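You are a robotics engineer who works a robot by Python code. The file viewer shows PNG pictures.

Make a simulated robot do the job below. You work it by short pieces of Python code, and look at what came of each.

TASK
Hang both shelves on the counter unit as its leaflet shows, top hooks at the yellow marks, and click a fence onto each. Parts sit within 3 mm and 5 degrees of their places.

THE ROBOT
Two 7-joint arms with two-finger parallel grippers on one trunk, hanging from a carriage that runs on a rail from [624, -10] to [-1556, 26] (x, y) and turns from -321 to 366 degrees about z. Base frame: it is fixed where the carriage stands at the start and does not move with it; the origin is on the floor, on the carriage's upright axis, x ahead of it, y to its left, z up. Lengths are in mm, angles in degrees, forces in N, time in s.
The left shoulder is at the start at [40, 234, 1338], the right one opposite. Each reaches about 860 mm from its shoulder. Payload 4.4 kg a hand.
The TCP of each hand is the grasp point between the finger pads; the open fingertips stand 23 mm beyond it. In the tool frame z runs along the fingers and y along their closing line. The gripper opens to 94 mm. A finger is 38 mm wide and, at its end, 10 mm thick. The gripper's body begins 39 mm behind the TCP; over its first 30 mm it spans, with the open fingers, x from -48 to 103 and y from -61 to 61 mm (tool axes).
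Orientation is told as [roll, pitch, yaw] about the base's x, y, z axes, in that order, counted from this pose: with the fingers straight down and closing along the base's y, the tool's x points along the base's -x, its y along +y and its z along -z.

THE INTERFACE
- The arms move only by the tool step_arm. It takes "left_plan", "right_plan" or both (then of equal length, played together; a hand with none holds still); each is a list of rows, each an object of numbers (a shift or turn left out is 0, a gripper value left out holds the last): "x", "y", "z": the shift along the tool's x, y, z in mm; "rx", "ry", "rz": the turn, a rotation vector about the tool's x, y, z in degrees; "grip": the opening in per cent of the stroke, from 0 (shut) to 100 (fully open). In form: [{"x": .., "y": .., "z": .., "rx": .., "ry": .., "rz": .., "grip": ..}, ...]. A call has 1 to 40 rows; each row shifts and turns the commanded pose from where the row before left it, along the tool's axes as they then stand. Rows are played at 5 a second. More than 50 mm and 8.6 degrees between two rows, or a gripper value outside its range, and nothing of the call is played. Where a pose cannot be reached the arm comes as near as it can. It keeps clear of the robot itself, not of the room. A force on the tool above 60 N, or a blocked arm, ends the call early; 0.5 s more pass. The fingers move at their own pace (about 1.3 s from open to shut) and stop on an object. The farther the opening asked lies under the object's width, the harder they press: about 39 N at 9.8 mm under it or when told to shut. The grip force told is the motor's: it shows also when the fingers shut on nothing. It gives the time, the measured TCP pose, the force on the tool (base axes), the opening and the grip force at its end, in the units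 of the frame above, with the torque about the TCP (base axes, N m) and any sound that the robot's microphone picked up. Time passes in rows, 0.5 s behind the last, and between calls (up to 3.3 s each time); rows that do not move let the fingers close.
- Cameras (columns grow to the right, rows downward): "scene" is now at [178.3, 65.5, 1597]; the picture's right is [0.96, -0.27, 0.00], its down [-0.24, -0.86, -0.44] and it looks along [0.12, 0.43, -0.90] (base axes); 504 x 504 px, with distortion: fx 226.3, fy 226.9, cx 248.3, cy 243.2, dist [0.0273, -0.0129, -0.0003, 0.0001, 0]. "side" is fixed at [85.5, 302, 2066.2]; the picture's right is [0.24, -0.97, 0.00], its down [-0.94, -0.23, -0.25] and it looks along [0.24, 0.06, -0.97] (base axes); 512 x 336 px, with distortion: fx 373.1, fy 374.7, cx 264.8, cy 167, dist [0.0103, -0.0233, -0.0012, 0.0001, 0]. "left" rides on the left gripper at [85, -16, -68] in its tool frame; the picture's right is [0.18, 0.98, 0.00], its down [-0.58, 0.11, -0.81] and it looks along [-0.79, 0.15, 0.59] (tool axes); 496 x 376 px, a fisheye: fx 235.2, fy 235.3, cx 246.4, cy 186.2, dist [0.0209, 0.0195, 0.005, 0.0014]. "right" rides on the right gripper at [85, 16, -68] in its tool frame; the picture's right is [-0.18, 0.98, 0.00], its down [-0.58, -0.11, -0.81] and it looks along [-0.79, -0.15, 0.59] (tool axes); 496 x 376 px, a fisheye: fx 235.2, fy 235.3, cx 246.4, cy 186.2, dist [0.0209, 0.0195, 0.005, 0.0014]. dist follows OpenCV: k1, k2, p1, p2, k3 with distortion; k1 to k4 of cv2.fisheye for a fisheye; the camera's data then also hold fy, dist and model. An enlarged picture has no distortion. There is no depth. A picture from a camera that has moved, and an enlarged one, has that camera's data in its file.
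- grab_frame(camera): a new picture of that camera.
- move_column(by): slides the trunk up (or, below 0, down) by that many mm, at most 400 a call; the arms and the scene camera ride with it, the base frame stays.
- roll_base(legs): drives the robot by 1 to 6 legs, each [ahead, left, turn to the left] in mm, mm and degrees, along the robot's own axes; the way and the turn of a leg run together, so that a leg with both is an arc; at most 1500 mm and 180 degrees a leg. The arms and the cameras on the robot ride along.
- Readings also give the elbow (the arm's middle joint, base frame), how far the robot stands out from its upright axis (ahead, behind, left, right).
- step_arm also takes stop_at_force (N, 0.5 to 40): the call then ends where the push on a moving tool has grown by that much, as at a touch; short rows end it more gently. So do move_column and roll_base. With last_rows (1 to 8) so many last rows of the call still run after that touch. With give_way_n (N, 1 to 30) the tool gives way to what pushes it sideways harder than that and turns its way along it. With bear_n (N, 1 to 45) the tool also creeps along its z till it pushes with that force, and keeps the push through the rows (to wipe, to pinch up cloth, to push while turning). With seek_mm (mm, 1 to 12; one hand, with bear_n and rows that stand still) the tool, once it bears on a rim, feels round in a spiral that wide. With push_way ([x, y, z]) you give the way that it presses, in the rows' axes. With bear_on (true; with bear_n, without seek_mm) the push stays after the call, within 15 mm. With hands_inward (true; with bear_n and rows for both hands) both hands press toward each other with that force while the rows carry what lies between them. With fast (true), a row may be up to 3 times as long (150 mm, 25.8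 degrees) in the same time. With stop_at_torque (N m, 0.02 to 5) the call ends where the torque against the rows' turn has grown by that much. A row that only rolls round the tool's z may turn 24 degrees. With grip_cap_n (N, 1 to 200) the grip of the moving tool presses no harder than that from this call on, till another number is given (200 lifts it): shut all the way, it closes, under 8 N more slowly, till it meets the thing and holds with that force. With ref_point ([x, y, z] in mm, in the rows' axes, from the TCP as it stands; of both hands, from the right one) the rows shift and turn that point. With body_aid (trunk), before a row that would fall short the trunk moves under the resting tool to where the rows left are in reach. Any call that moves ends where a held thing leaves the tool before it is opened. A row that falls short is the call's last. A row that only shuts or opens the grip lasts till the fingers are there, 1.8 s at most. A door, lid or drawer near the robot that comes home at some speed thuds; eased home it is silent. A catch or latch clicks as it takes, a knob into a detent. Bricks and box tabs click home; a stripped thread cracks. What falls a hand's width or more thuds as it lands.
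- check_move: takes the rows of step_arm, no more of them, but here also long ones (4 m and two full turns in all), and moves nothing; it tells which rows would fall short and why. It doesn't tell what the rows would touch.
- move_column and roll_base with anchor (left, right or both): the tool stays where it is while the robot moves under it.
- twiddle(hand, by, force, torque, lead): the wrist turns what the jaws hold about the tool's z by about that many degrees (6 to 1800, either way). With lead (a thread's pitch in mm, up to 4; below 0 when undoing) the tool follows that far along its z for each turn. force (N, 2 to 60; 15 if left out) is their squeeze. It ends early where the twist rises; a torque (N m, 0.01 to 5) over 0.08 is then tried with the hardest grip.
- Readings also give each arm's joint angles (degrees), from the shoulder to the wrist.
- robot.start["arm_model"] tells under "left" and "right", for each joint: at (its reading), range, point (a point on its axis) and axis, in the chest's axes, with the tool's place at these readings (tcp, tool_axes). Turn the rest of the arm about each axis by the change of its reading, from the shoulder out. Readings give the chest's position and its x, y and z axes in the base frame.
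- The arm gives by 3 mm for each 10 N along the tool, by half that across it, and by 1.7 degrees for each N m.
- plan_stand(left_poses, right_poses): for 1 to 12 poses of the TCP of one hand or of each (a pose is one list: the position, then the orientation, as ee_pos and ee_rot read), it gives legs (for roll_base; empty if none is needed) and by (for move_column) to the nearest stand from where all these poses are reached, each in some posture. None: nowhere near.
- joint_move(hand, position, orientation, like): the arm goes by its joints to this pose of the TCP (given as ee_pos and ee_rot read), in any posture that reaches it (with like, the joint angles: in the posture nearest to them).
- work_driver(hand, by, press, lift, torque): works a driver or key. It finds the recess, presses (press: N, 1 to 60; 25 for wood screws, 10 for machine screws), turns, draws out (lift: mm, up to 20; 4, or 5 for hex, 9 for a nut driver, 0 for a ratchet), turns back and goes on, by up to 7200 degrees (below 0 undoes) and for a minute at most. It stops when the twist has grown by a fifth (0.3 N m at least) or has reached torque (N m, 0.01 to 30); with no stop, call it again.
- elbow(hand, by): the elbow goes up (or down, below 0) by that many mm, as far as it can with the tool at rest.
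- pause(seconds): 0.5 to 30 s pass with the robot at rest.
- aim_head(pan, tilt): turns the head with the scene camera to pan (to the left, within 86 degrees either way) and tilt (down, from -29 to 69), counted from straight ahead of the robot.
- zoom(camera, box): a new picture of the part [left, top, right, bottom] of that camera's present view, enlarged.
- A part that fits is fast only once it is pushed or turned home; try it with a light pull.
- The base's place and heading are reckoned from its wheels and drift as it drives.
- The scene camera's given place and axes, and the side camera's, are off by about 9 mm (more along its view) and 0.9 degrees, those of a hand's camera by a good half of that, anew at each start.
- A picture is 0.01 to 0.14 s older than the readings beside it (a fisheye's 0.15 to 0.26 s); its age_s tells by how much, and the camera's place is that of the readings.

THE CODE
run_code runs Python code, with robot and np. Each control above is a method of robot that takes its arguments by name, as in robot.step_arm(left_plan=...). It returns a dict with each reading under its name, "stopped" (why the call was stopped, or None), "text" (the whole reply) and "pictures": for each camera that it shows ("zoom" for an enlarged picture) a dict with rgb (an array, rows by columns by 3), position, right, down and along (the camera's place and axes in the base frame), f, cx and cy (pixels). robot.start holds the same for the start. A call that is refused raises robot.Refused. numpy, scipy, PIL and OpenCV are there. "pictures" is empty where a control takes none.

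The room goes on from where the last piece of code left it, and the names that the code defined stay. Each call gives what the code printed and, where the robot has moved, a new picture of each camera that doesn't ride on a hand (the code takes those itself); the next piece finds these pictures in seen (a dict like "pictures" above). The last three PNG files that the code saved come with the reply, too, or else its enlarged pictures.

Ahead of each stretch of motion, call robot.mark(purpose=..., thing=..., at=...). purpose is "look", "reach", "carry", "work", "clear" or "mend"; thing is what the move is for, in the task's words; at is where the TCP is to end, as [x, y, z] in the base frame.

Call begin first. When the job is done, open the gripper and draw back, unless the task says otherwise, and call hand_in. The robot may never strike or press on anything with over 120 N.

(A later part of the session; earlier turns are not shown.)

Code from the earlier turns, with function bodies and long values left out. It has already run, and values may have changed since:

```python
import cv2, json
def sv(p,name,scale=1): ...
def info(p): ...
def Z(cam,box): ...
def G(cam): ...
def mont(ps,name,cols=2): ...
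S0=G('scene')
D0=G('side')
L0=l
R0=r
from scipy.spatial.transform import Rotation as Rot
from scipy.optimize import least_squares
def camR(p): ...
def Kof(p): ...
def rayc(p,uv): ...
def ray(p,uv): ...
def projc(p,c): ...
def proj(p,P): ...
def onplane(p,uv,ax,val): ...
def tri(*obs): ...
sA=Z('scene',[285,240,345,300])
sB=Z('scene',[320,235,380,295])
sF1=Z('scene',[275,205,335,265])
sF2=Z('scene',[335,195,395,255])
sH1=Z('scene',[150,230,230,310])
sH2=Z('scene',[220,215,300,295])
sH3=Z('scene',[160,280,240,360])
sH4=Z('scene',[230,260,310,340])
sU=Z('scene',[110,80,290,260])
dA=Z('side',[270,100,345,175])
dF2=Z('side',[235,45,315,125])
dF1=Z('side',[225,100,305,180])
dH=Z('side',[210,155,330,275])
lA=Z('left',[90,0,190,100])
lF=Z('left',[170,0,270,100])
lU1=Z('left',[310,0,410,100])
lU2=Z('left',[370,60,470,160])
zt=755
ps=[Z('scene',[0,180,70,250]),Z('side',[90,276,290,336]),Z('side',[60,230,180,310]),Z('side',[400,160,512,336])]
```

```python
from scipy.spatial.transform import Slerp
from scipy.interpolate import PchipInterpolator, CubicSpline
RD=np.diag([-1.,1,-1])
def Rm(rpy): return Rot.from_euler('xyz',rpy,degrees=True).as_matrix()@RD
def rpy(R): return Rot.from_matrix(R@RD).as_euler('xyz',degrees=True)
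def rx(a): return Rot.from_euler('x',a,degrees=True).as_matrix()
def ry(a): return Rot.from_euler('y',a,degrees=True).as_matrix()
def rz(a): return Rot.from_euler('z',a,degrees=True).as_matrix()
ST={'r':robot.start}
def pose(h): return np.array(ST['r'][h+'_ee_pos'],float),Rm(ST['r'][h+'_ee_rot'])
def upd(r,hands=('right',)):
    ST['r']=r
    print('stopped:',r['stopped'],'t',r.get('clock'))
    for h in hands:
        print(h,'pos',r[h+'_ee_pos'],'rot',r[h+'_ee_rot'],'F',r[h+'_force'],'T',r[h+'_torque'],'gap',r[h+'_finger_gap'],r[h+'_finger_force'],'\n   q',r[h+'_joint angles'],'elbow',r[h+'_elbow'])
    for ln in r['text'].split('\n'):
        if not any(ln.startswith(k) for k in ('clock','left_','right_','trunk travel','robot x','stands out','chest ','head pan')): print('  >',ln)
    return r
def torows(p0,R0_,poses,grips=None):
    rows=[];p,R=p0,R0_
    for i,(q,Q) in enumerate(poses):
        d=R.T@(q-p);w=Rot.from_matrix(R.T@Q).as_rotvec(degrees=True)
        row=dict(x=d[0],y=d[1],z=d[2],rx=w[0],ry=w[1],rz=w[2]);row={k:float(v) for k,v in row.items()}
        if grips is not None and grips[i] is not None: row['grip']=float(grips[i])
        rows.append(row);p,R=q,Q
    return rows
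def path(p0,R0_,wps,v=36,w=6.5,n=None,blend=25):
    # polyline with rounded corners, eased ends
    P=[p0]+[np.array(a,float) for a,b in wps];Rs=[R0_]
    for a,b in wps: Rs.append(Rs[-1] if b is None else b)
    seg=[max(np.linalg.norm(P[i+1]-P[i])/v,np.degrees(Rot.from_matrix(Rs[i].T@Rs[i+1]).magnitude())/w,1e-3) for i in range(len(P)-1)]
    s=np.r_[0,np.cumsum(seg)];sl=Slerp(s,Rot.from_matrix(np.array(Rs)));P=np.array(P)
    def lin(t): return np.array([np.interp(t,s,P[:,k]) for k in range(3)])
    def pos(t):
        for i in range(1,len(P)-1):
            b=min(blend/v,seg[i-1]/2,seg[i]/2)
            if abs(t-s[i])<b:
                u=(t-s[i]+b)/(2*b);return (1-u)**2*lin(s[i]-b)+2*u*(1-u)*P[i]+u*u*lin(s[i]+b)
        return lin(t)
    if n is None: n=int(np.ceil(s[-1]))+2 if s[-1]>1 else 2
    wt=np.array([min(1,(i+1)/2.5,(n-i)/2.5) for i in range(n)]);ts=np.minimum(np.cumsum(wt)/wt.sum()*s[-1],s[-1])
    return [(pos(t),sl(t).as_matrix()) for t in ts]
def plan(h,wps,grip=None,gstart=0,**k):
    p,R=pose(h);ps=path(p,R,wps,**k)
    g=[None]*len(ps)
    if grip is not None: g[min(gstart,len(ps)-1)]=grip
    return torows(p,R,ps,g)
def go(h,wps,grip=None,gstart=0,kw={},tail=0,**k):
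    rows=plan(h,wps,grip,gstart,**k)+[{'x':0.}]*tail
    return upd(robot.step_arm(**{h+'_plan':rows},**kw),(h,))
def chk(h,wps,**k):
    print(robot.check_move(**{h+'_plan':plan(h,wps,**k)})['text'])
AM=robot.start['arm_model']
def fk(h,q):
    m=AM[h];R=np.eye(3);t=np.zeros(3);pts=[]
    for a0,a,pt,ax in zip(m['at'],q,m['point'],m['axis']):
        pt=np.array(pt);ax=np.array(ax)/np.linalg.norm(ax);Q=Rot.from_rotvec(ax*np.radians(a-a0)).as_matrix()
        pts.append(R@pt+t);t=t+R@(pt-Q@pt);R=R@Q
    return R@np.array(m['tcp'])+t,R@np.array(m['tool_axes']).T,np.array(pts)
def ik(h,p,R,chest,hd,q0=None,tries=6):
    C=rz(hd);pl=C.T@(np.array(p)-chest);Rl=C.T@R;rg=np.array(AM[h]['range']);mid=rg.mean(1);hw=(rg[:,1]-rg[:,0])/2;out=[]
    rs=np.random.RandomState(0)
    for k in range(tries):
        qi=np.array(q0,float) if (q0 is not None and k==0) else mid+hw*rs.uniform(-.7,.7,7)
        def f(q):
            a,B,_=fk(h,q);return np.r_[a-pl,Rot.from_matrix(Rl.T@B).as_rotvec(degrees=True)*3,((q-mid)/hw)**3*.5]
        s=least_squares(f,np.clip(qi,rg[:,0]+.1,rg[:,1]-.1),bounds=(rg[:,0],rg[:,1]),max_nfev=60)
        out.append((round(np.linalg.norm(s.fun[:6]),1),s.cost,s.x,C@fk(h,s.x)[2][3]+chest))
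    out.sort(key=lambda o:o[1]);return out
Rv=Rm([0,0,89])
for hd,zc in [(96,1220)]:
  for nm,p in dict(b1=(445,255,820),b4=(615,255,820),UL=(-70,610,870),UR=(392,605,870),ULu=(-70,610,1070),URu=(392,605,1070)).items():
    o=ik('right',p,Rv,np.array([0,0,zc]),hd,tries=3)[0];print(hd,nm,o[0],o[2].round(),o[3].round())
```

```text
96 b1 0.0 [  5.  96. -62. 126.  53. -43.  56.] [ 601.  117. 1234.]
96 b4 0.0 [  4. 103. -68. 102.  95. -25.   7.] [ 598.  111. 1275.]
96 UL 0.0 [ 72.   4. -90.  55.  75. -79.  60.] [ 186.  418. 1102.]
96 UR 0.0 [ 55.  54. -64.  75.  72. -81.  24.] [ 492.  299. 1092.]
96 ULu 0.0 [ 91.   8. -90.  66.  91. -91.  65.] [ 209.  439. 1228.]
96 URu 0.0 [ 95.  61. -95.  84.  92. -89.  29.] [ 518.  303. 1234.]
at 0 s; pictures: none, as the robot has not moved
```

```python
robot.mark(purpose='reach',thing='first bracket (face the counter unit)',at=[445,260,1000])
r=go('left',[((350,340,1300),Rm([0,0,0]))])
r=upd(robot.roll_base(legs=[[0,0,96]]),('left','right'))
print(r['robot x, y, heading'],r['chest position'],r['chest axes'],r['stands out'],r['head pan, tilt'])
```

```text
stopped: None t 1.9
left pos [350.6, 340.8, 1301.1] rot [0.0, 0.0, 0.0] F [-0.6, -0.5, -0.2] T [0.03, -0.03, 0.02] gap 94.2 0.1 
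   q [-11.6, 120.8, 20.4, 130.8, 117.5, -75.7, 46.0] elbow [108.3, 550.0, 1527.4]
  > left joints allow a turn about the tool's z of: [220.0, -140.0]
stopped: None t 6.3
left pos [-380.4, 307.5, 1300.5] rot [0.0, 0.0, 96.9] F [-0.8, 0.5, -0.2] T [0.0, 0.0, -0.01] gap 94.2 0.1 
   q [-11.5, 120.7, 20.4, 130.8, 117.5, -75.7, 45.9] elbow [-559.7, 44.5, 1529.6]
right pos [-133.4, 517.1, 1420.4] rot [0.0, 0.0, 97.0] F [-0.9, -0.6, 0.5] T [0.0, 0.0, -0.01] gap 94.1 0.0 
   q [108.1, -0.5, -75.1, 64.4, -79.2, 110.7, -110.8] elbow [150.6, 414.1, 1463.2]
[1.9, 0.7, 96.9] [-0.5, -0.2, 1338.3] [[-0.1201, 0.9928, 0.0], [-0.9928, -0.1201, 0.0001], [0.0001, 0.0, 1.0]] [579.0, 94.0, 635.0, 296.0] [74.4, 63.7]
at 6 s; pictures: scene, side
```

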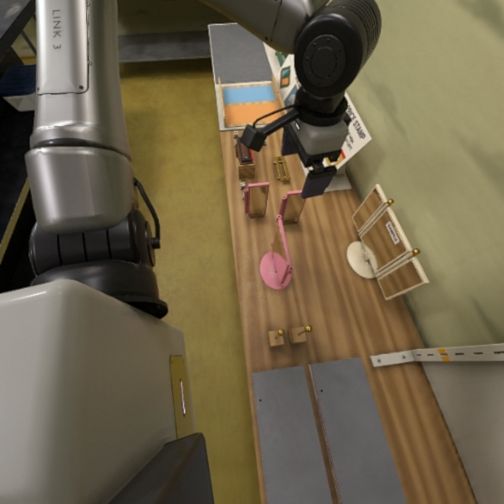

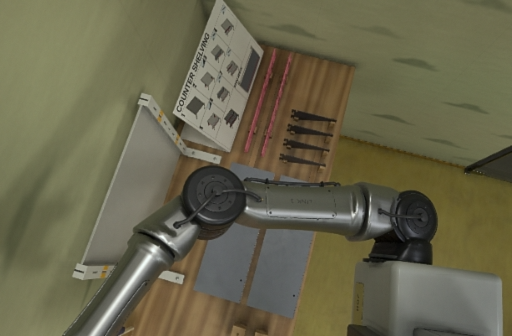

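```python
S1=G('scene');D1=G('side');L1=G('left');R1=G('right')
s1A=Z('scene',[245,310,335,400]);s1B=Z('scene',[225,170,345,290]);s1C=Z('scene',[330,170,450,300]);s1D=Z('scene',[350,320,440,410])
mont([s1A,s1B,s1C,s1D],'a.png')
d1H=Z('side',[185,240,305,336]);d1U=Z('side',[70,240,190,310]);d1V=Z('side',[125,85,235,175])
mont([d1H,d1U,d1V],'b.png')
mont([L1,R1],'c.png')
print(info(S1))
```

```text
{'position': array([ -86.4,  169.1, 1597. ]), 'right': array([ 0.15,  0.99, -0.  ]), 'down': array([ 0.89, -0.14, -0.44]), 'along': array([-0.44,  0.07, -0.9 ]), 'f': 226.3, 'cx': 248.3, 'cy': 243.2, 'fy': 226.9, 'dist': array([ 0.03, -0.01, -0.  ,  0.  ,  0.  ]), 'model': 'radial', 'age_s': 0.051, 'rgb': (504, 504, 3)}
at 6 s; pictures: a.png, b.png, c.png
```

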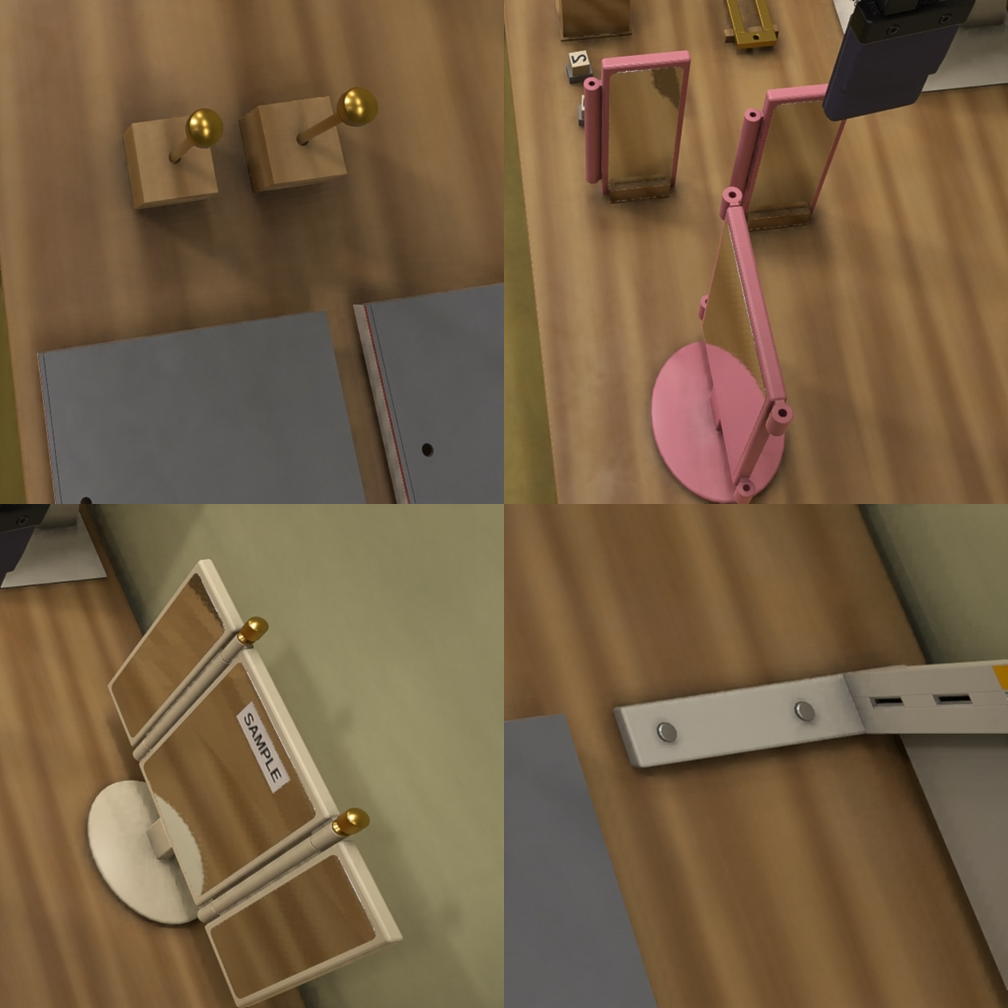

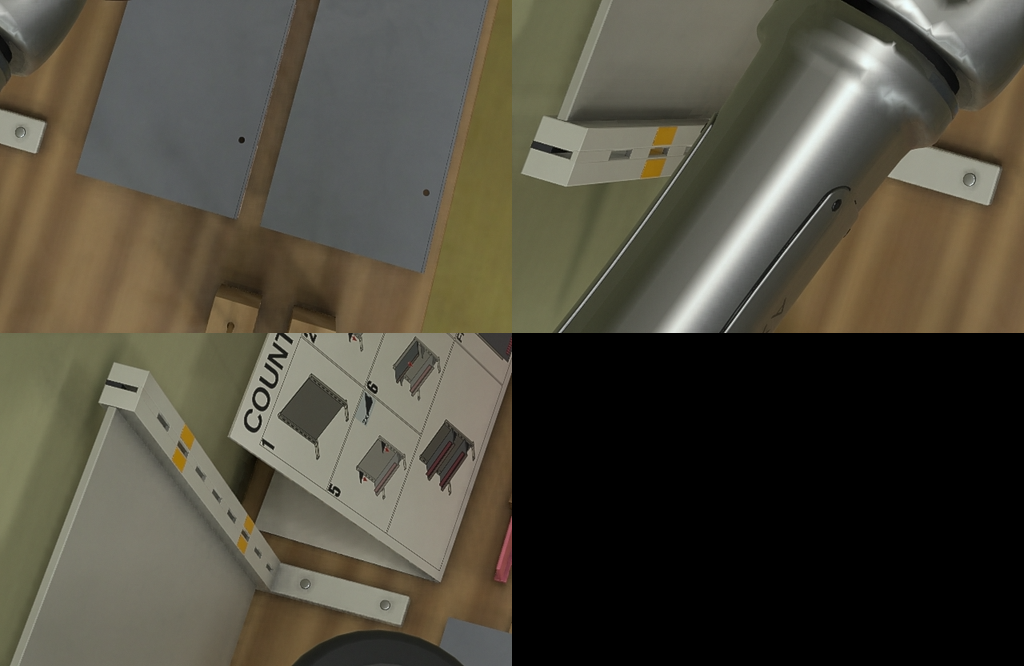

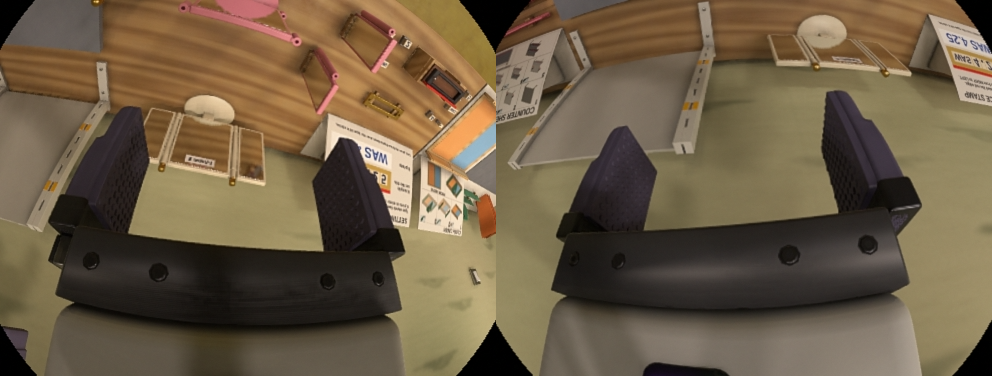

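```python
def flip(p):
    q=dict(p);h,w=p['rgb'].shape[:2];q['rgb']=np.ascontiguousarray(p['rgb'][::-1,::-1]);q['right']=-np.array(p['right']);q['down']=-np.array(p['down']);q['cx']=w-1-p['cx'];q['cy']=h-1-p['cy'];return q
def HZ(cam,box,fl=True):
    p=Z(cam,[int(round(b)) for b in box]);p['tool']=pose(cam);p['flipped']=fl
    return flip(p) if fl else p
def HG(cam):
    p=G(cam);p['tool']=pose(cam);p['flipped']=False;return p
def ZP(cam,P,size=80,fl=True,full=None):
    g=full or G(cam);u,v=proj(g,P)[0];h,w=g['rgb'].shape[:2]
    u=min(max(u,size/2),w-size/2);v=min(max(v,size/2),h-size/2)
    b=[int(round(u-size/2)),int(round(v-size/2))];b+=[b[0]+size,b[1]+size]
    return HZ(cam,b,fl) if cam in('left','right') else Z(cam,b)
r1A=HZ('right',[170,0,250,80]);r1B=HZ('right',[150,70,240,160]);r1C=HZ('right',[10,30,110,130]);r1D=HZ('right',[0,100,80,180])
mont([r1A,r1B,r1C,r1D],'a.png')
print('pins',tri((s1A,(204,128)),(L1,(95,2))), 'pink top',tri((s1B,(732-504,195)),(L1,(296,41))),tri((s1B,(782-504,413)),(L1,(186,8))))
print('holes',tri((s1A,(427,450)),(d1H,(241,140))))
print('screws',tri((s1D,(667-504,732-504)),(d1U,(969-512,180))))
for q0 in ([20,80,-65,110,-120,60,-130],):
  for nm,p in dict(b1=(445,255,820),b4=(615,255,820),UL=(-70,610,870),UR=(392,605,870),ULu=(-70,610,1070),URu=(392,605,1070)).items():
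    o=ik('right',p,Rv,np.array([0,0,1220]),97,q0=q0,tries=1)[0];print(nm,o[0],o[2].round(),o[3].round())
chk('right',[((250,330,1250),Rv),((445,240,1100),Rv)])
```

```text
pins (array([-132.76,  292.51,  986.86]), array([33.62, 33.62])) pink top (array([-471.15,  326.2 ,  973.9 ]), array([3.11, 3.11])) (array([-287.1 ,  319.74,  987.15]), array([2.85, 2.85]))
holes (array([ 19.57, 355.52, 874.5 ]), array([6.76, 6.76]))
screws (array([-23.88, 555.36, 833.77]), array([7.45, 7.45]))
b1 0.0 [   2.   97.  -61.  127. -128.   41. -121.] [ 598.  129. 1242.]
b4 1.1 [  30.  102.  -90.  102.  -90.   30. -172.] [ 600.   89. 1264.]
UL 0.0 [  71.    5.  -88.   57. -106.   80. -120.] [ 189.  422. 1098.]
UR 0.0 [  68.   58.  -87.   76.  -98.   72. -153.] [ 499.  314. 1136.]
ULu 0.0 [  97.    9. -101.   67.  -80.   84. -115.] [ 209.  441. 1261.]
URu 0.0 [  79.   62.  -72.   84.  -96.   98. -151.] [ 517.  306. 1190.]
right hand would fall short: row 15, 16, 17, 18, 19, 20, 21, 22, 23 (row 15: joint 4 at its end (1 is at the shoulder); short by 31.0 mm and 0.0 degrees; another posture of the arm reaches the last pose; with body_aid the robot looks for a place from which the rows are in reach)
at 6 s; pictures: scene, side, a.png
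```

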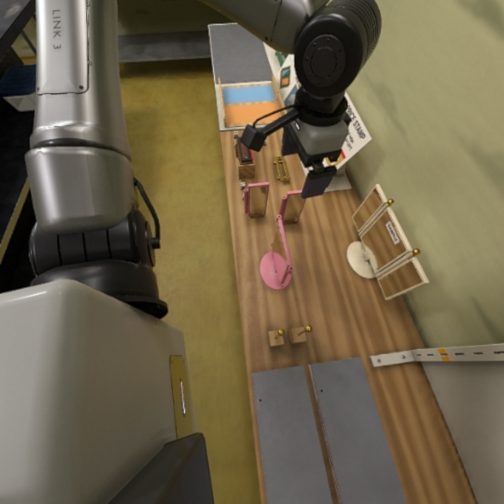

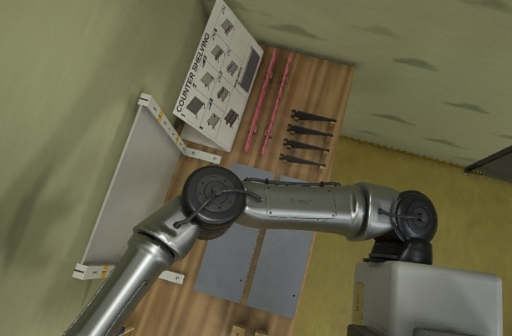

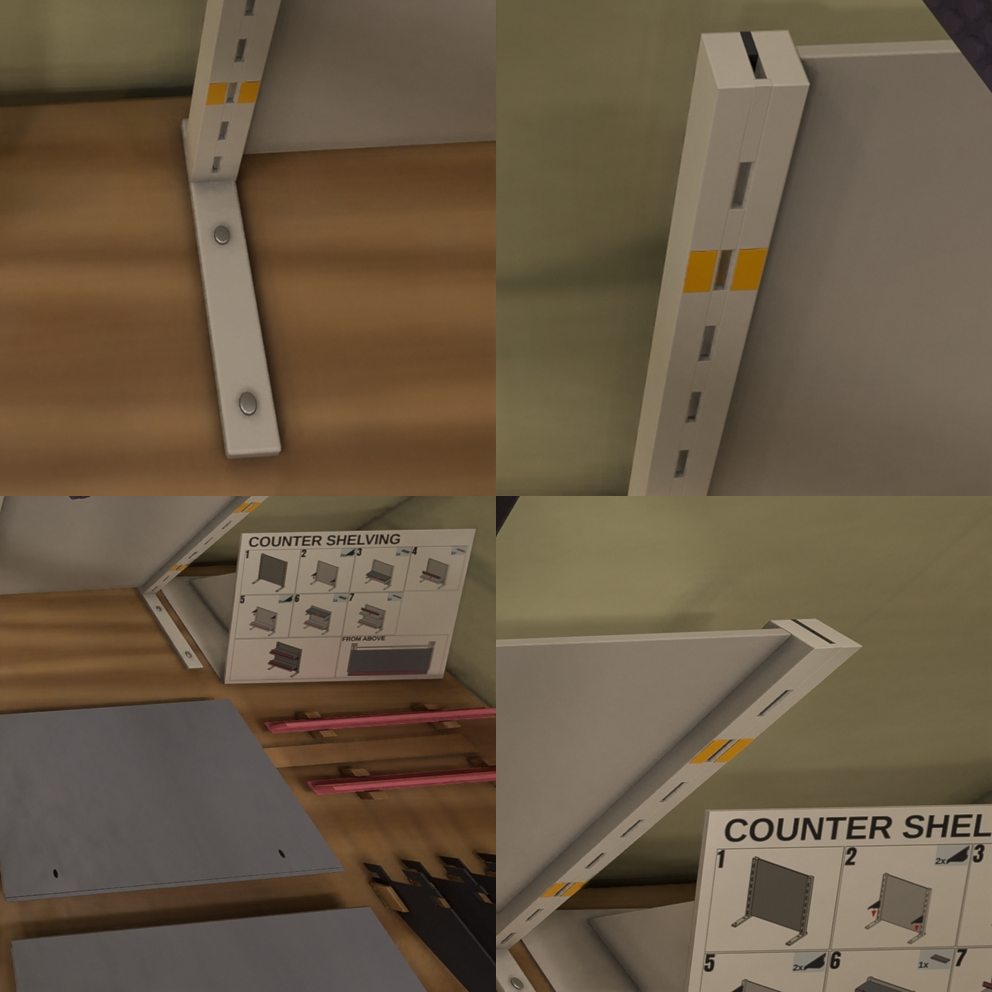

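```python
robot.mark(purpose='reach',thing='first bracket',at=[443,250,930])
r=upd(robot.move_column(by=-100),('left','right'))
r=upd(robot.aim_head(pan=-35,tilt=58),())
L2=HG('left')
l2A=HZ('left',[40,0,140,100])
r2A=ZP('right',(-60,690,880),70);r2B=ZP('right',(-60,690,1080),70);r2C=ZP('right',(390,690,960),90)
mont([l2A,r2A,r2B,r2C],'a.png')
chk('right',[((230,440,1180),Rv),((440,330,1020),Rv),((443,250,930),Rv)])
a=onplane(sH2,(882-504,297),2,780);print(a,onplane(sH2,(880-504,316),1,a[1]))
```

```text
stopped: None t 8.1
left pos [-381.6, 306.9, 1200.6] rot [0.1, -0.1, 96.8] F [0.0, -0.9, -0.9] T [0.02, 0.0, -0.03] gap 94.2 0.1 
   q [-11.6, 120.7, 20.3, 130.8, 117.4, -75.7, 45.9] elbow [-560.7, 40.1, 1431.5]
right pos [-132.4, 518.5, 1320.2] rot [0.0, 0.0, 97.0] F [0.5, 0.0, -0.1] T [0.03, 0.0, -0.01] gap 94.1 0.1 
   q [107.9, -0.4, -74.9, 64.5, -79.4, 110.8, -110.8] elbow [154.0, 415.9, 1361.8]
stopped: None t 10.3
every row is in reach
[382.94 343.41 780.  ] [386.24 343.41 744.97]
at 10 s; pictures: scene, side, a.png
```

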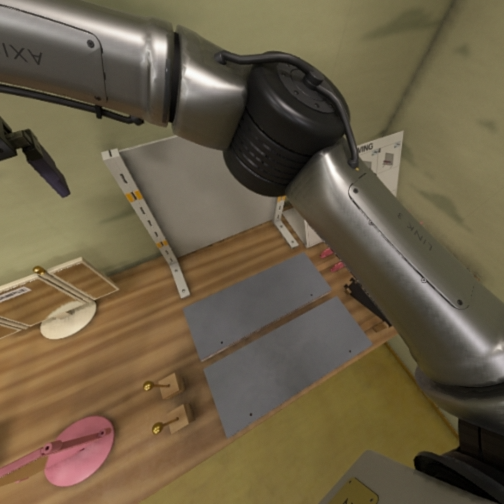

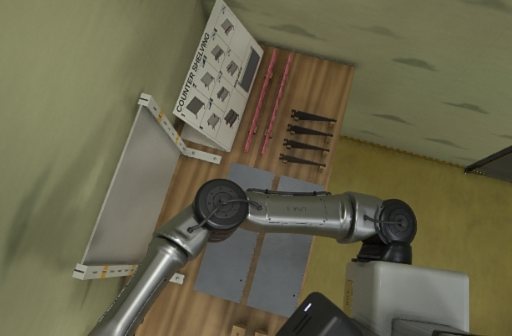

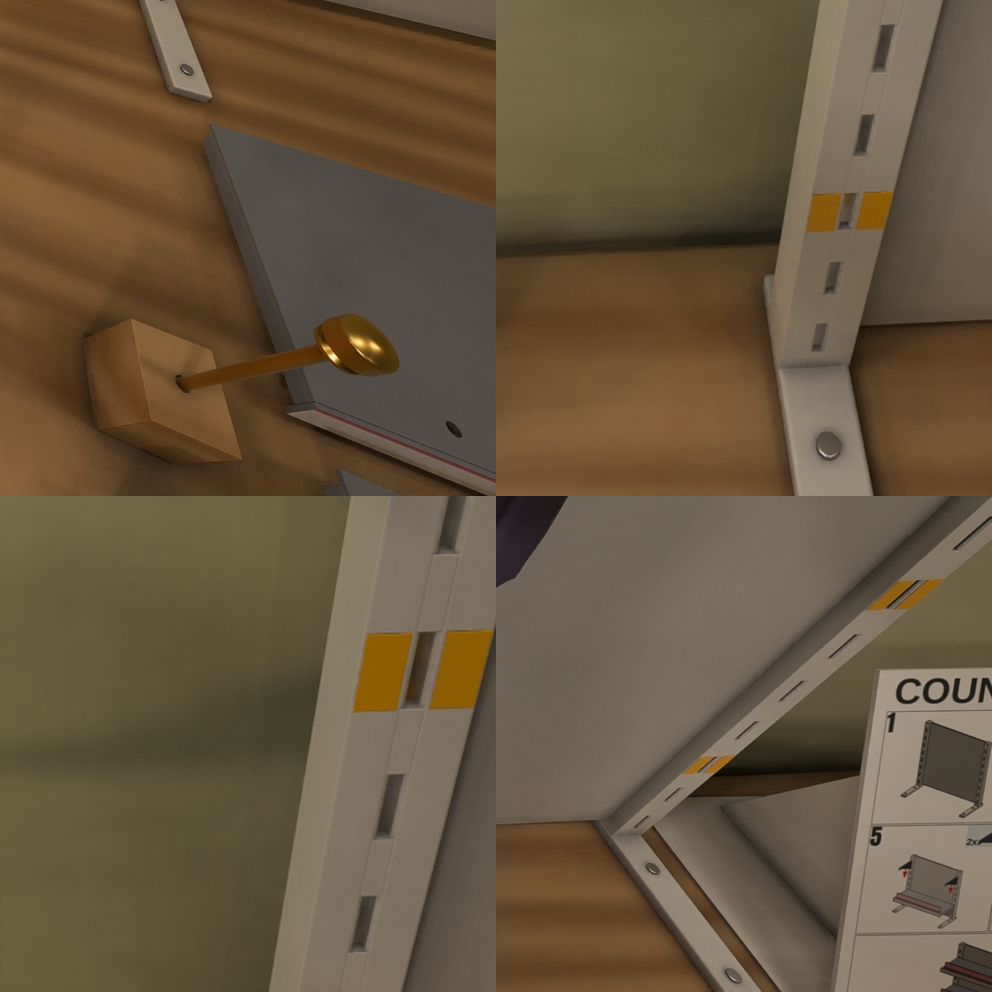

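```python
S2=G('scene')
robot.mark(purpose='reach',thing='first bracket',at=[443,250,930])
r=go('right',[((230,440,1180),Rv),((440,300,1000),Rv)],grip=34,gstart=6,blend=80)
R3=HG('right');sv(flip(R3),'a.png',2)
```

```text
stopped: None t 15.3
right pos [437.8, 297.5, 1000.8] rot [0.0, -0.1, 88.9] F [-0.5, 0.2, -0.3] T [0.01, -0.02, -0.01] gap 32.1 0.1 
   q [86.9, 108.2, -103.1, 136.6, -101.2, 78.3, -142.6] elbow [601.6, 27.2, 1234.4]
  > right joints allow a turn about the tool's z of: [310.0, -30.0]
at 15 s; pictures: scene, side, a.png
```

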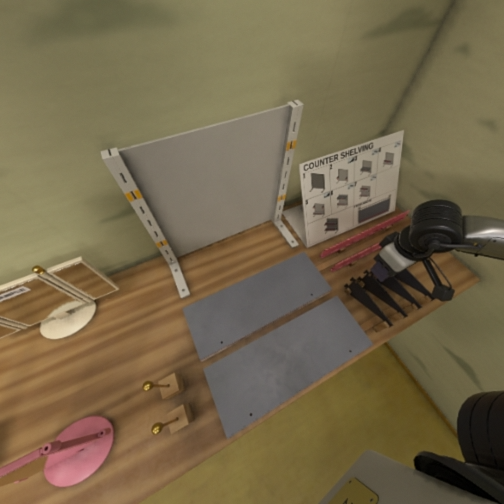

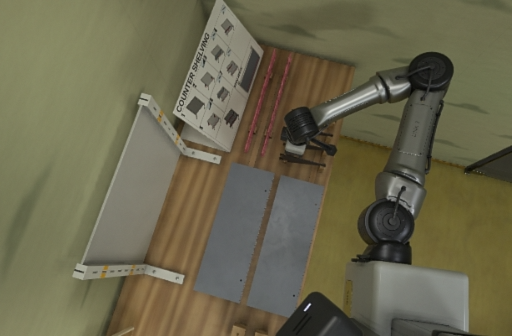

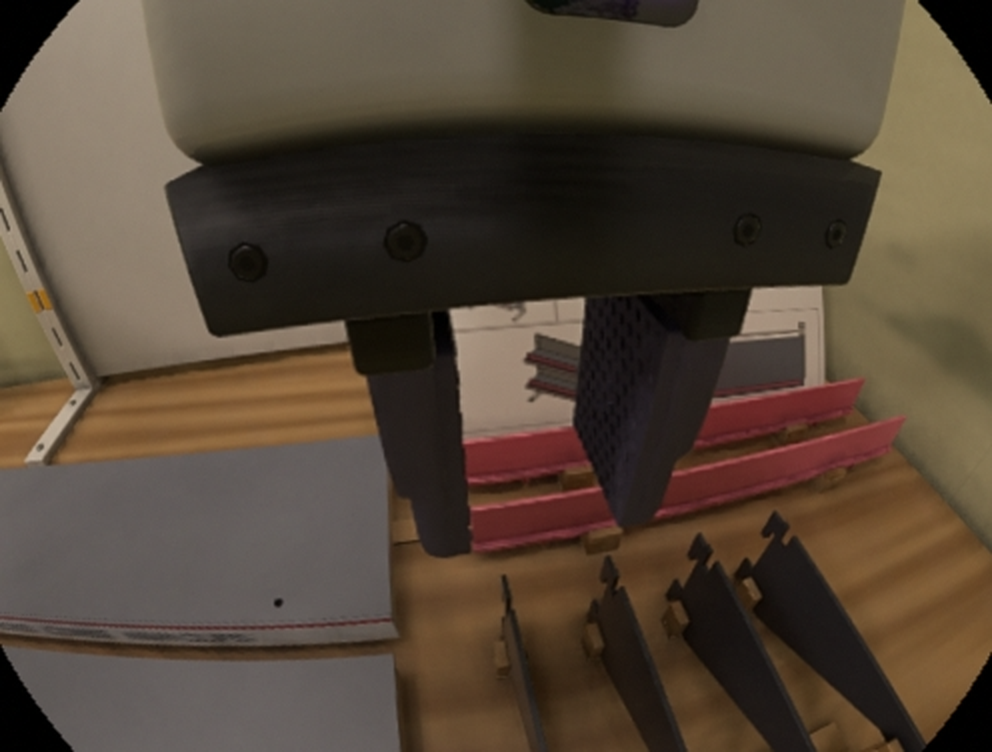

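```python
def FB(box): # box in the flipped, doubled picture -> raw box
    x0,y0,x1,y1=[b/2 for b in box];return [496-x1,376-y1,496-x0,376-y0]
r3A=HZ('right',FB([470,540,630,700]));r3B=HZ('right',FB([650,500,810,660]));r3C=HZ('right',FB([260,540,420,700]));r3D=HZ('right',FB([0,280,200,480]))
mont([r3A,r3B,r3C,r3D],'a.png')
r3E=HZ('right',FB([460,420,640,600]));r3F=HZ('right',FB([750,350,930,530]));r3G=HZ('right',FB([500,592,660,752]));r3H=HZ('right',FB([760,582,930,752]))
mont([r3E,r3F,r3G,r3H],'b.png')
S3=G('scene')
s3A=Z('scene',[255,135,325,205]);s3B=Z('scene',[250,185,320,255]);s3C=Z('scene',[105,170,175,240]);s3D=Z('scene',[135,230,205,300])
mont([s3A,s3B,s3C,s3D],'c.png')
```

```text
at 15 s; pictures: a.png, b.png, c.png
```

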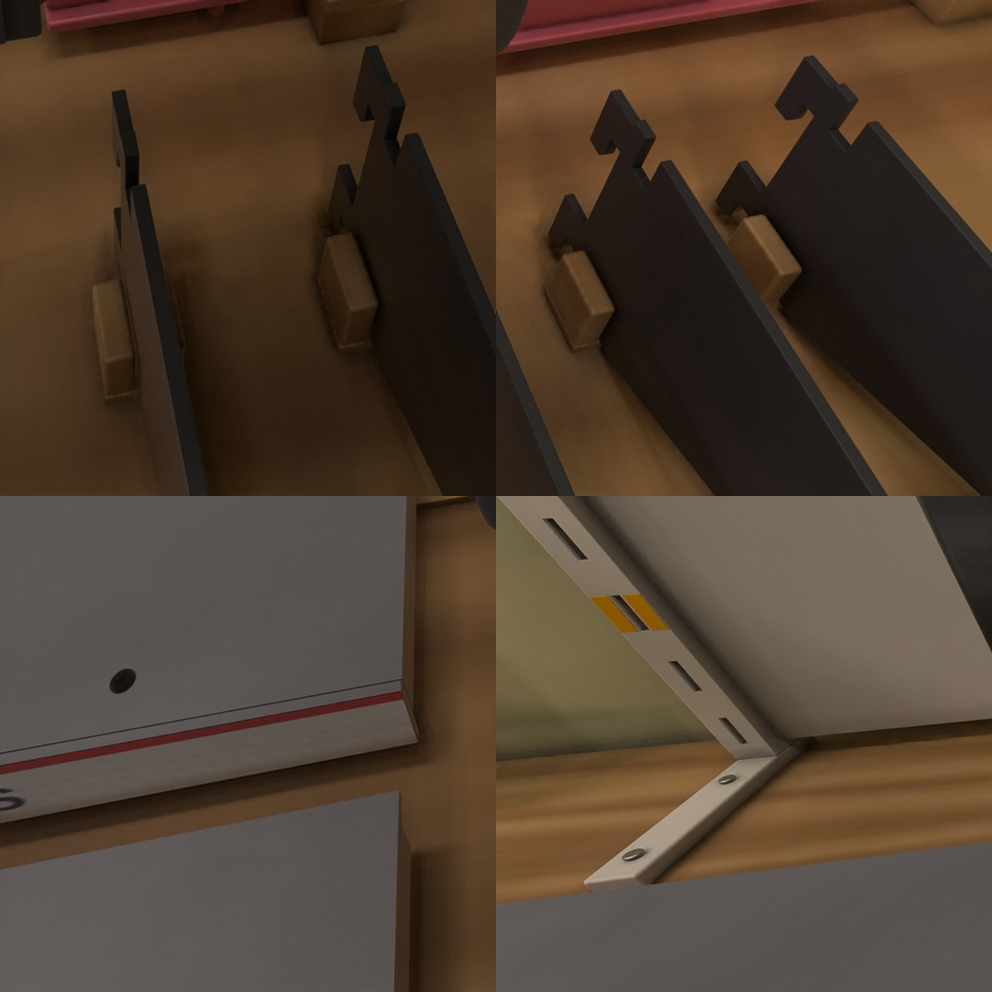

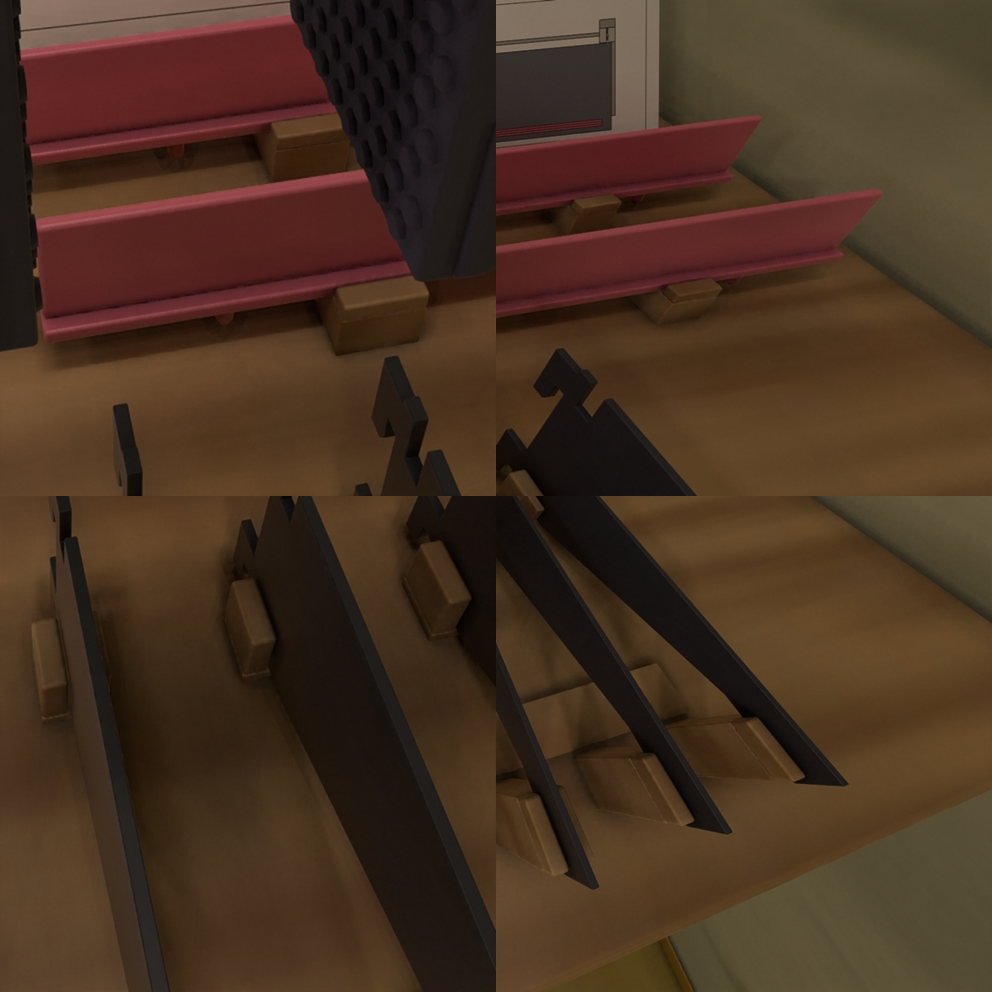

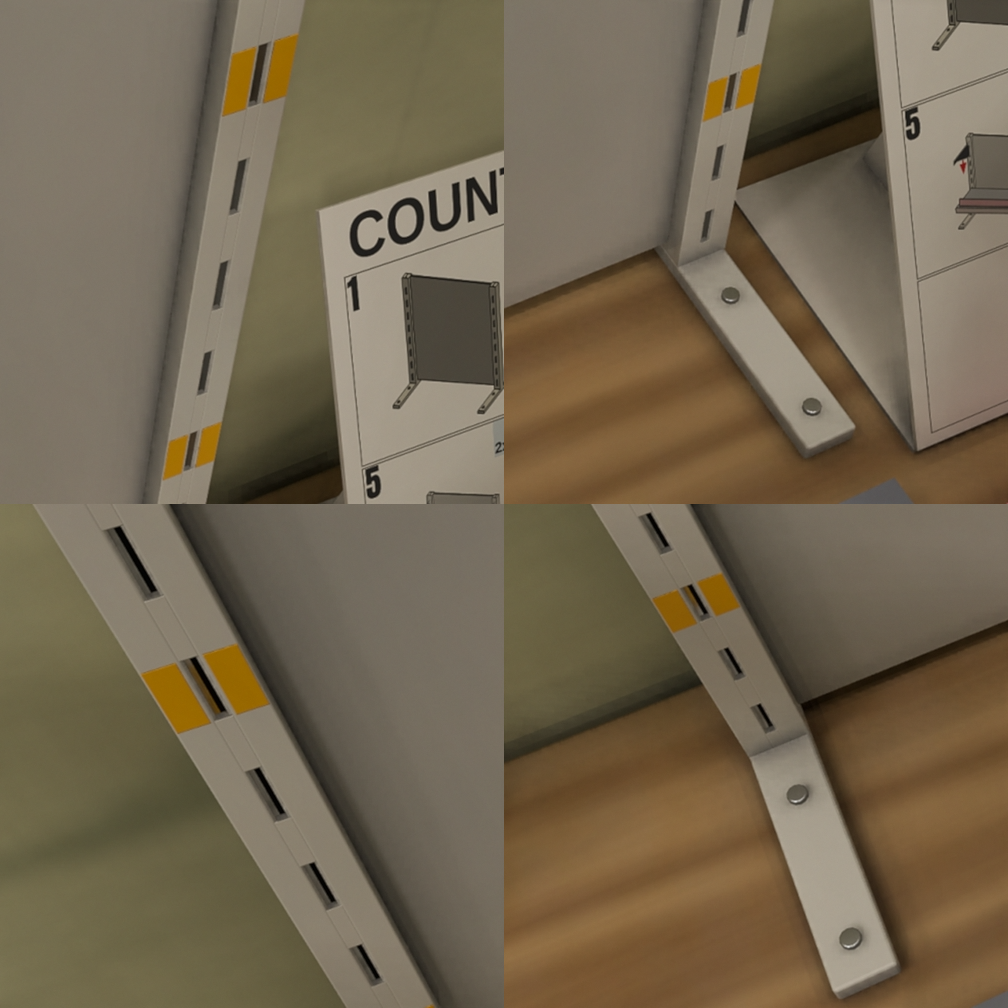

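```python
for z in (825,830,835):
  print(z,onplane(r3A,(119,91),2,z),onplane(r3A,(373,47),2,z),onplane(r3B,(617-496,90),2,z),onplane(r3B,(811-496,57),2,z))
  print('  notch',onplane(r3A,(139,185),2,z),onplane(r3A,(412,135),2,z),onplane(r3B,(667-496,162),2,z),onplane(r3B,(874-496,122),2,z))
  print('  tips',onplane(r3G,(157,495),2,z),onplane(r3H,(596-496,886-496),2,z),onplane(r3H,(728-496,832-496),2,z),onplane(r3H,(844-496,785-496),2,z))
print(tri((r3A,(119,91)),(lA,(383,161))),tri((r3B,(811-496,57)),(lA,(406,433))))
print('UL lower mark',tri((r3D,(629-496,612-496)),(r2A,(848-496,211)),(r1A,(232,92))))
print('UL screw1',tri((r3D,(727-496,779-496)),(r2A,(828-496,445)),(r1A,(222,234))))
print('UL screw2',tri((r3D,(633-496,855-496)),(r1A,(247,403))))
```

```text
825 [451.09 350.55 825.  ] [516.07 349.11 825.  ] [581.45 348.13 825.  ] [647.  346.5 825. ]
  notch [450.78 327.73 825.  ] [516.02 326.06 825.  ] [582.04 324.65 825.  ] [648.59 323.54 825.  ]
  tips [447.6  242.05 825.  ] [512.44 161.52 825.  ] [577.56 159.62 825.  ] [643.39 157.6  825.  ]
830 [450.44 347.73 830.  ] [514.1  346.32 830.  ] [578.15 345.36 830.  ] [642.37 343.77 830.  ]
  notch [450.14 325.38 830.  ] [514.06 323.74 830.  ] [578.73 322.36 830.  ] [643.92 321.28 830.  ]
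  tips [447.02 241.44 830.  ] [510.54 162.56 830.  ] [574.34 160.69 830.  ] [638.83 158.72 830.  ]
835 [449.79 344.92 835.  ] [512.13 343.54 835.  ] [574.84 342.6  835.  ] [637.73 341.03 835.  ]
  notch [449.5  323.03 835.  ] [512.09 321.43 835.  ] [575.42 320.07 835.  ] [639.25 319.01 835.  ]
  tips [446.45 240.84 835.  ] [508.65 163.59 835.  ] [571.12 161.76 835.  ] [634.27 159.83 835.  ]
(array([444.65, 340.18, 841.39]), array([4.34, 4.34])) (array([616.37, 333.98, 848.25]), array([7.1, 7.1]))
UL lower mark (array([-23.18, 670.87, 918.43]), array([0.23, 1.5 , 1.38]))
UL screw1 (array([-22.4 , 640.22, 792.79]), array([0.13, 1.16, 1.23]))
UL screw2 (array([-25.43, 560.34, 792.34]), array([0.67, 0.67]))
at 15 s; pictures: none, as the robot has not moved
```

```python
PIC={}
def reg(cam,ep,**ps):
    for k,p in ps.items(): p['cam']=cam;p['ep']=ep;PIC[k]=p
reg('scene',0,sA=sA,sB=sB,sF1=sF1,sF2=sF2,sH1=sH1,sH2=sH2,sH3=sH3,sH4=sH4,sU=sU,S0=S0)
reg('left',0,lA=lA,lF=lF,lU1=lU1,lU2=lU2,L0=L0)
reg('right',0,R0=R0)
reg('side',1,dA=dA,dF1=dF1,dF2=dF2,dH=dH,d1H=d1H,d1U=d1U,d1V=d1V,D0=D0)
reg('scene',1,s1A=s1A,s1B=s1B,s1D=s1D,s3A=s3A,s3B=s3B,s3C=s3C,s3D=s3D,S1=S1,S2=S2,S3=S3)
reg('left',1,l2A=l2A,L1=L1,L2=L2)
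reg('right',1,r1A=r1A,r1B=r1B,r1C=r1C,r1D=r1D,r2A=r2A,r2B=r2B,r2C=r2C,r3A=r3A,r3B=r3B,r3C=r3C,r3D=r3D,r3E=r3E,r3F=r3F,r3G=r3G,r3H=r3H,R3=R3)
OBS={}
def ob(name,**k):
    for pn,(u,v) in k.items():
        h,w=PIC[pn]['rgb'].shape[:2];OBS.setdefault(name,{})[pn]=(u%w,v%h)
ob('ULlo',r1A=(232,92),r2A=(848,211),r3D=(629,612),s3D=(696,600))
ob('ULup',r1B=(722,270),r2B=(421,669),s3C=(205,686),d1U=(658,152))
ob('ULs1',r1A=(222,234),r2A=(828,445),r3D=(727,778),s3D=(798,793),s1D=(805,711))
ob('ULs2',r1A=(247,402),r3D=(633,854),s3D=(851,937),s1D=(667,732),d1U=(969,180),l2A=(187,69))
ob('URlo',sU=(413,268),lU1=(156,721),r1D=(561,889),r2C=(709,765),s3A=(191,450),s3B=(730,92),d1V=(245,535))
ob('URup',sU=(421,139),lU2=(612,707),lU1=(323,897),r1D=(720,751),r2C=(905,594),s3A=(259,74),d1V=(183,449))
ob('URs1',sU=(415,343),lU1=(58,650),r2C=(653,868),s3B=(731,295),d1V=(306,584))
ob('URs2',sU=(430,385),dF1=(46,577),r2C=(733,975),s3B=(813,406),d1V=(386,605))
ob('b1t',sA=(259,497),dA=(338,291),lA=(70,86))
ob('b2t',sA=(394,461),dA=(353,223),lA=(116,210),r3H=(596,886))
ob('b3t',sB=(737,468),dA=(369,157),lA=(152,313),r3H=(728,832))
ob('b4t',sB=(865,434),dA=(385,92),lA=(181,393),r3H=(844,785))
ob('b1h',sA=(114,129),dA=(133,238),lA=(383,163),r3A=(119,91))
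ob('b2h',sA=(238,100),dA=(151,173),lA=(392,272),r3A=(373,47))
ob('b3h',sA=(359,71),dA=(169,107),lA=(401,358),r3B=(617,90))
ob('b4h',sB=(688,84),dA=(187,42),lA=(406,434),r3B=(811,57))
ob('farR',sH2=(764,304),dH=(755,432),r3C=(123,681),r1C=(282,853))
ob('farL',sH1=(175,335),d1H=(241,140),s1A=(427,450),l2A=(454,429),r1C=(56,873))
ob('nearR',sH4=(793,829),dH=(895,469))
ob('nearL',sH3=(152,858),d1H=(426,192))
ob('farBR',sH2=(807,81),dH=(661,353),r1C=(229,699))
ob('nearBR',sH4=(834,560),dH=(798,390),r3C=(399,791),r1C=(370,907))
ob('farBL',d1H=(77,173),s1D=(565,714),l2A=(213,125))
ob('nearBL',d1H=(261,224),s1A=(328,311),l2A=(341,469),r1C=(12,939))
ob('f1Rtop',sF2=(938,724),dF2=(833,31),r3F=(882,191))
ob('f2Rtop',sF2=(873,621),dF2=(767,16),r3F=(760,117))
ob('f1Ltop',sF1=(122,825),lF=(668,84),r3E=(38,222))
ob('f2Ltop',sF1=(79,712),lF=(784,114))
CAL={c:np.zeros(6) for c in('scene','side','left','right')};EP={0:np.zeros(3),1:np.zeros(3)}
FL=np.diag([-1.,-1,1])
def cor(p,cal=None,ep=None):
    cal=cal or CAL;ep=ep or EP;c=cal[p['cam']];R=camR(p);F=FL if p.get('flipped') else np.eye(3)
    Rr=R@F;pos=np.array(p['position'])+Rr@c[3:];R=Rr@Rot.from_rotvec(np.radians(c[:3])).as_matrix()@F
    e=ep[p.get('ep',1)] if p['cam']!='side' else np.zeros(3)
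    if e.any(): Q=rz(e[2]);pos=Q@pos+[e[0],e[1],0];R=Q@R
    q={k:v for k,v in p.items()};q.update(position=pos,right=R[:,0],down=R[:,1],along=R[:,2]);return q
PT={}
def BA(verbose=True):
    names=[n for n in OBS if len(OBS[n])>1];cams=list(CAL)
    for n in names: PT[n]=tri(*[(cor(PIC[k]),uv) for k,uv in OBS[n].items()])[0]
    rc={(n,k):rayc(PIC[k],uv)[0] for n in names for k,uv in OBS[n].items()}
    used=sorted({k for n in names for k in OBS[n]})
    def un(x):
        cal={c:x[6*i:6*i+6] for i,c in enumerate(cams)};ep={0:x[24:27],1:np.zeros(3)};return cal,ep,x[27:].reshape(-1,3)
    def f(x,det=False):
        cal,ep,X=un(x);res=[];D=[];C={}
        for k in used:
            q=cor(PIC[k],cal,ep);C[k]=(q['position'],np.array([q['right'],q['down'],q['along']]))
        for n,P in zip(names,X):
            for k in OBS[n]:
                c=C[k][1]@(P-C[k][0]);d=np.linalg.norm(c);e=(c/d-rc[n,k])*d
                sg=np.hypot(.3+d*0.0008,d*1.0/PIC[k]['f']*.7)
                res+=list(e/sg);D.append((n,k,np.linalg.norm(e).round(1),round(np.linalg.norm(e)/sg,1)))
        for c in cams:
            s=1 if c in('scene','side') else .55;res+=list(cal[c][:3]/(.6*s))+list(cal[c][3:]/(7*s))
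        res+=list(ep[0]/[4,4,1])
        return D if det else np.array(res)
    x0=np.r_[np.concatenate([CAL[c] for c in cams]),EP[0],np.concatenate([PT[n] for n in names])]
    s=least_squares(f,x0,loss='soft_l1',f_scale=2,max_nfev=25)
    cal,ep,X=un(s.x);CAL.update(cal);EP.update(ep)
    for n,P in zip(names,X): PT[n]=P
    if verbose:
        print(CAL,EP);print([d for d in f(s.x,True) if d[3]>2])
        for n in names: print(n,PT[n])
BA()
```

```text
{'scene': array([ 1.23,  0.33, -0.27, -3.7 , -0.25,  8.78]), 'side': array([ 0.2 , -0.17, -0.06, -0.25,  3.03, -9.1 ]), 'left': array([-0.23,  0.25,  0.02, -2.38,  0.8 ,  1.21]), 'right': array([-0.21,  0.48,  0.08,  7.13,  4.77,  7.98])} {0: array([-1.41, -0.05, -0.06]), 1: array([0., 0., 0.])}
[('ULlo', 'r1A', np.float64(2.0), np.float64(2.1)), ('ULup', 'r1B', np.float64(2.6), np.float64(3.7)), ('ULup', 'r2B', np.float64(1.6), np.float64(2.5)), ('URlo', 'r1D', np.float64(4.1), np.float64(3.1)), ('URlo', 'r2C', np.float64(2.7), np.float64(2.1)), ('URup', 'r1D', np.float64(3.0), np.float64(2.6)), ('b3h', 'lA', np.float64(2.2), np.float64(2.2))]
ULlo [-34.52 681.97 921.42]
ULup [ -35.81  680.78 1122.9 ]
ULs1 [-34.25 652.32 795.45]
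ULs2 [-36.22 572.52 795.17]
URlo [385.74 673.68 924.12]
URup [ 385.89  673.63 1123.75]
URs1 [385.71 642.71 799.8 ]
URs2 [384.41 562.79 799.14]
b1t [436.5  182.07 862.83]
b2t [491.86 181.4  862.2 ]
b3t [547.   180.33 862.53]
b4t [601.83 179.14 862.54]
b1h [439.99 343.12 858.23]
b2h [495.61 341.8  858.5 ]
b3h [551.17 341.   858.48]
b4h [606.48 339.42 859.5 ]
farR [310.02 360.19 827.17]
farL [  9.91 365.53 828.42]
nearR [306.6  185.11 827.01]
nearL [  7.03 190.76 828.94]
farBR [380.29 498.34 825.18]
nearBR [376.49 321.92 826.81]
farBL [-54.51 503.86 830.16]
nearBL [-57.33 330.61 829.1 ]
f1Rtop [831.18 394.23 843.79]
f2Rtop [832.21 454.53 843.58]
f1Ltop [431.45 402.02 843.33]
f2Ltop [430.73 460.07 849.17]
at 15 s; pictures: none, as the robot has not moved
```

```python
Rv=Rm([0,0,88.85])
robot.mark(purpose='reach',thing='first bracket',at=[438.2,257,850])
r=go('right',[((438.2,257,912),Rv)])
R4=HG('right');sv(flip(R4),'a.png',2)
```

```text
stopped: None t 16.8
right pos [439.2, 258.0, 912.9] rot [0.0, -0.1, 88.9] F [0.2, 0.1, 0.0] T [-0.01, 0.01, -0.01] gap 32.1 0.1 
   q [82.2, 107.8, -119.5, 135.5, -116.6, 63.2, -138.6] elbow [601.6, 22.8, 1232.2]
  > right joints allow a turn about the tool's z of: [340.0, -30.0]
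at 17 s; pictures: scene, side, a.png
```

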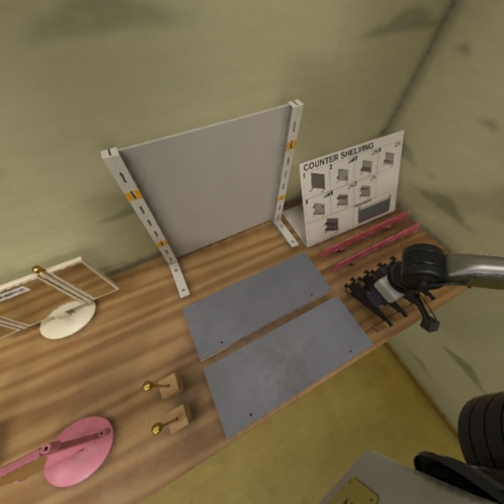

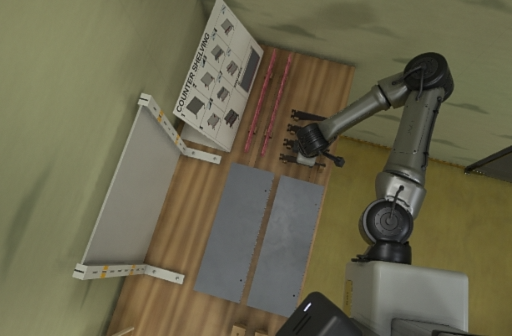

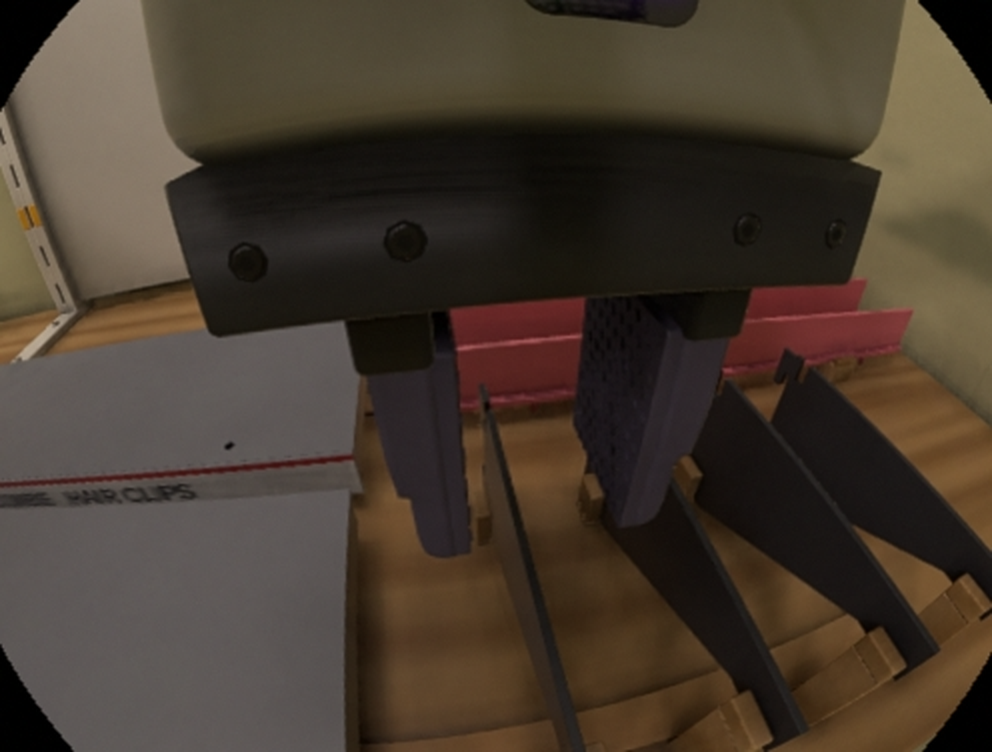

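```python
r4A=HZ('right',FB([410,370,570,530]));r4B=HZ('right',FB([720,320,880,480]));r4C=HZ('right',FB([210,390,370,550]));r4D=HZ('right',FB([0,170,200,370]))
mont([r4A,r4B,r4C,r4D],'a.png')
r4E=HZ('right',FB([390,440,550,600]));r4F=HZ('right',FB([550,390,710,550]));r4G=HZ('right',FB([480,592,640,752]));r4H=HZ('right',FB([700,512,940,752]))
mont([r4E,r4F,r4G,r4H],'b.png')
reg('right',1,r4A=r4A,r4B=r4B,r4C=r4C,r4D=r4D,r4E=r4E,r4F=r4F,r4G=r4G,r4H=r4H,R4=R4)
sv(flip(R1),'c.png',2)
```

```text
at 17 s; pictures: a.png, b.png, c.png
```

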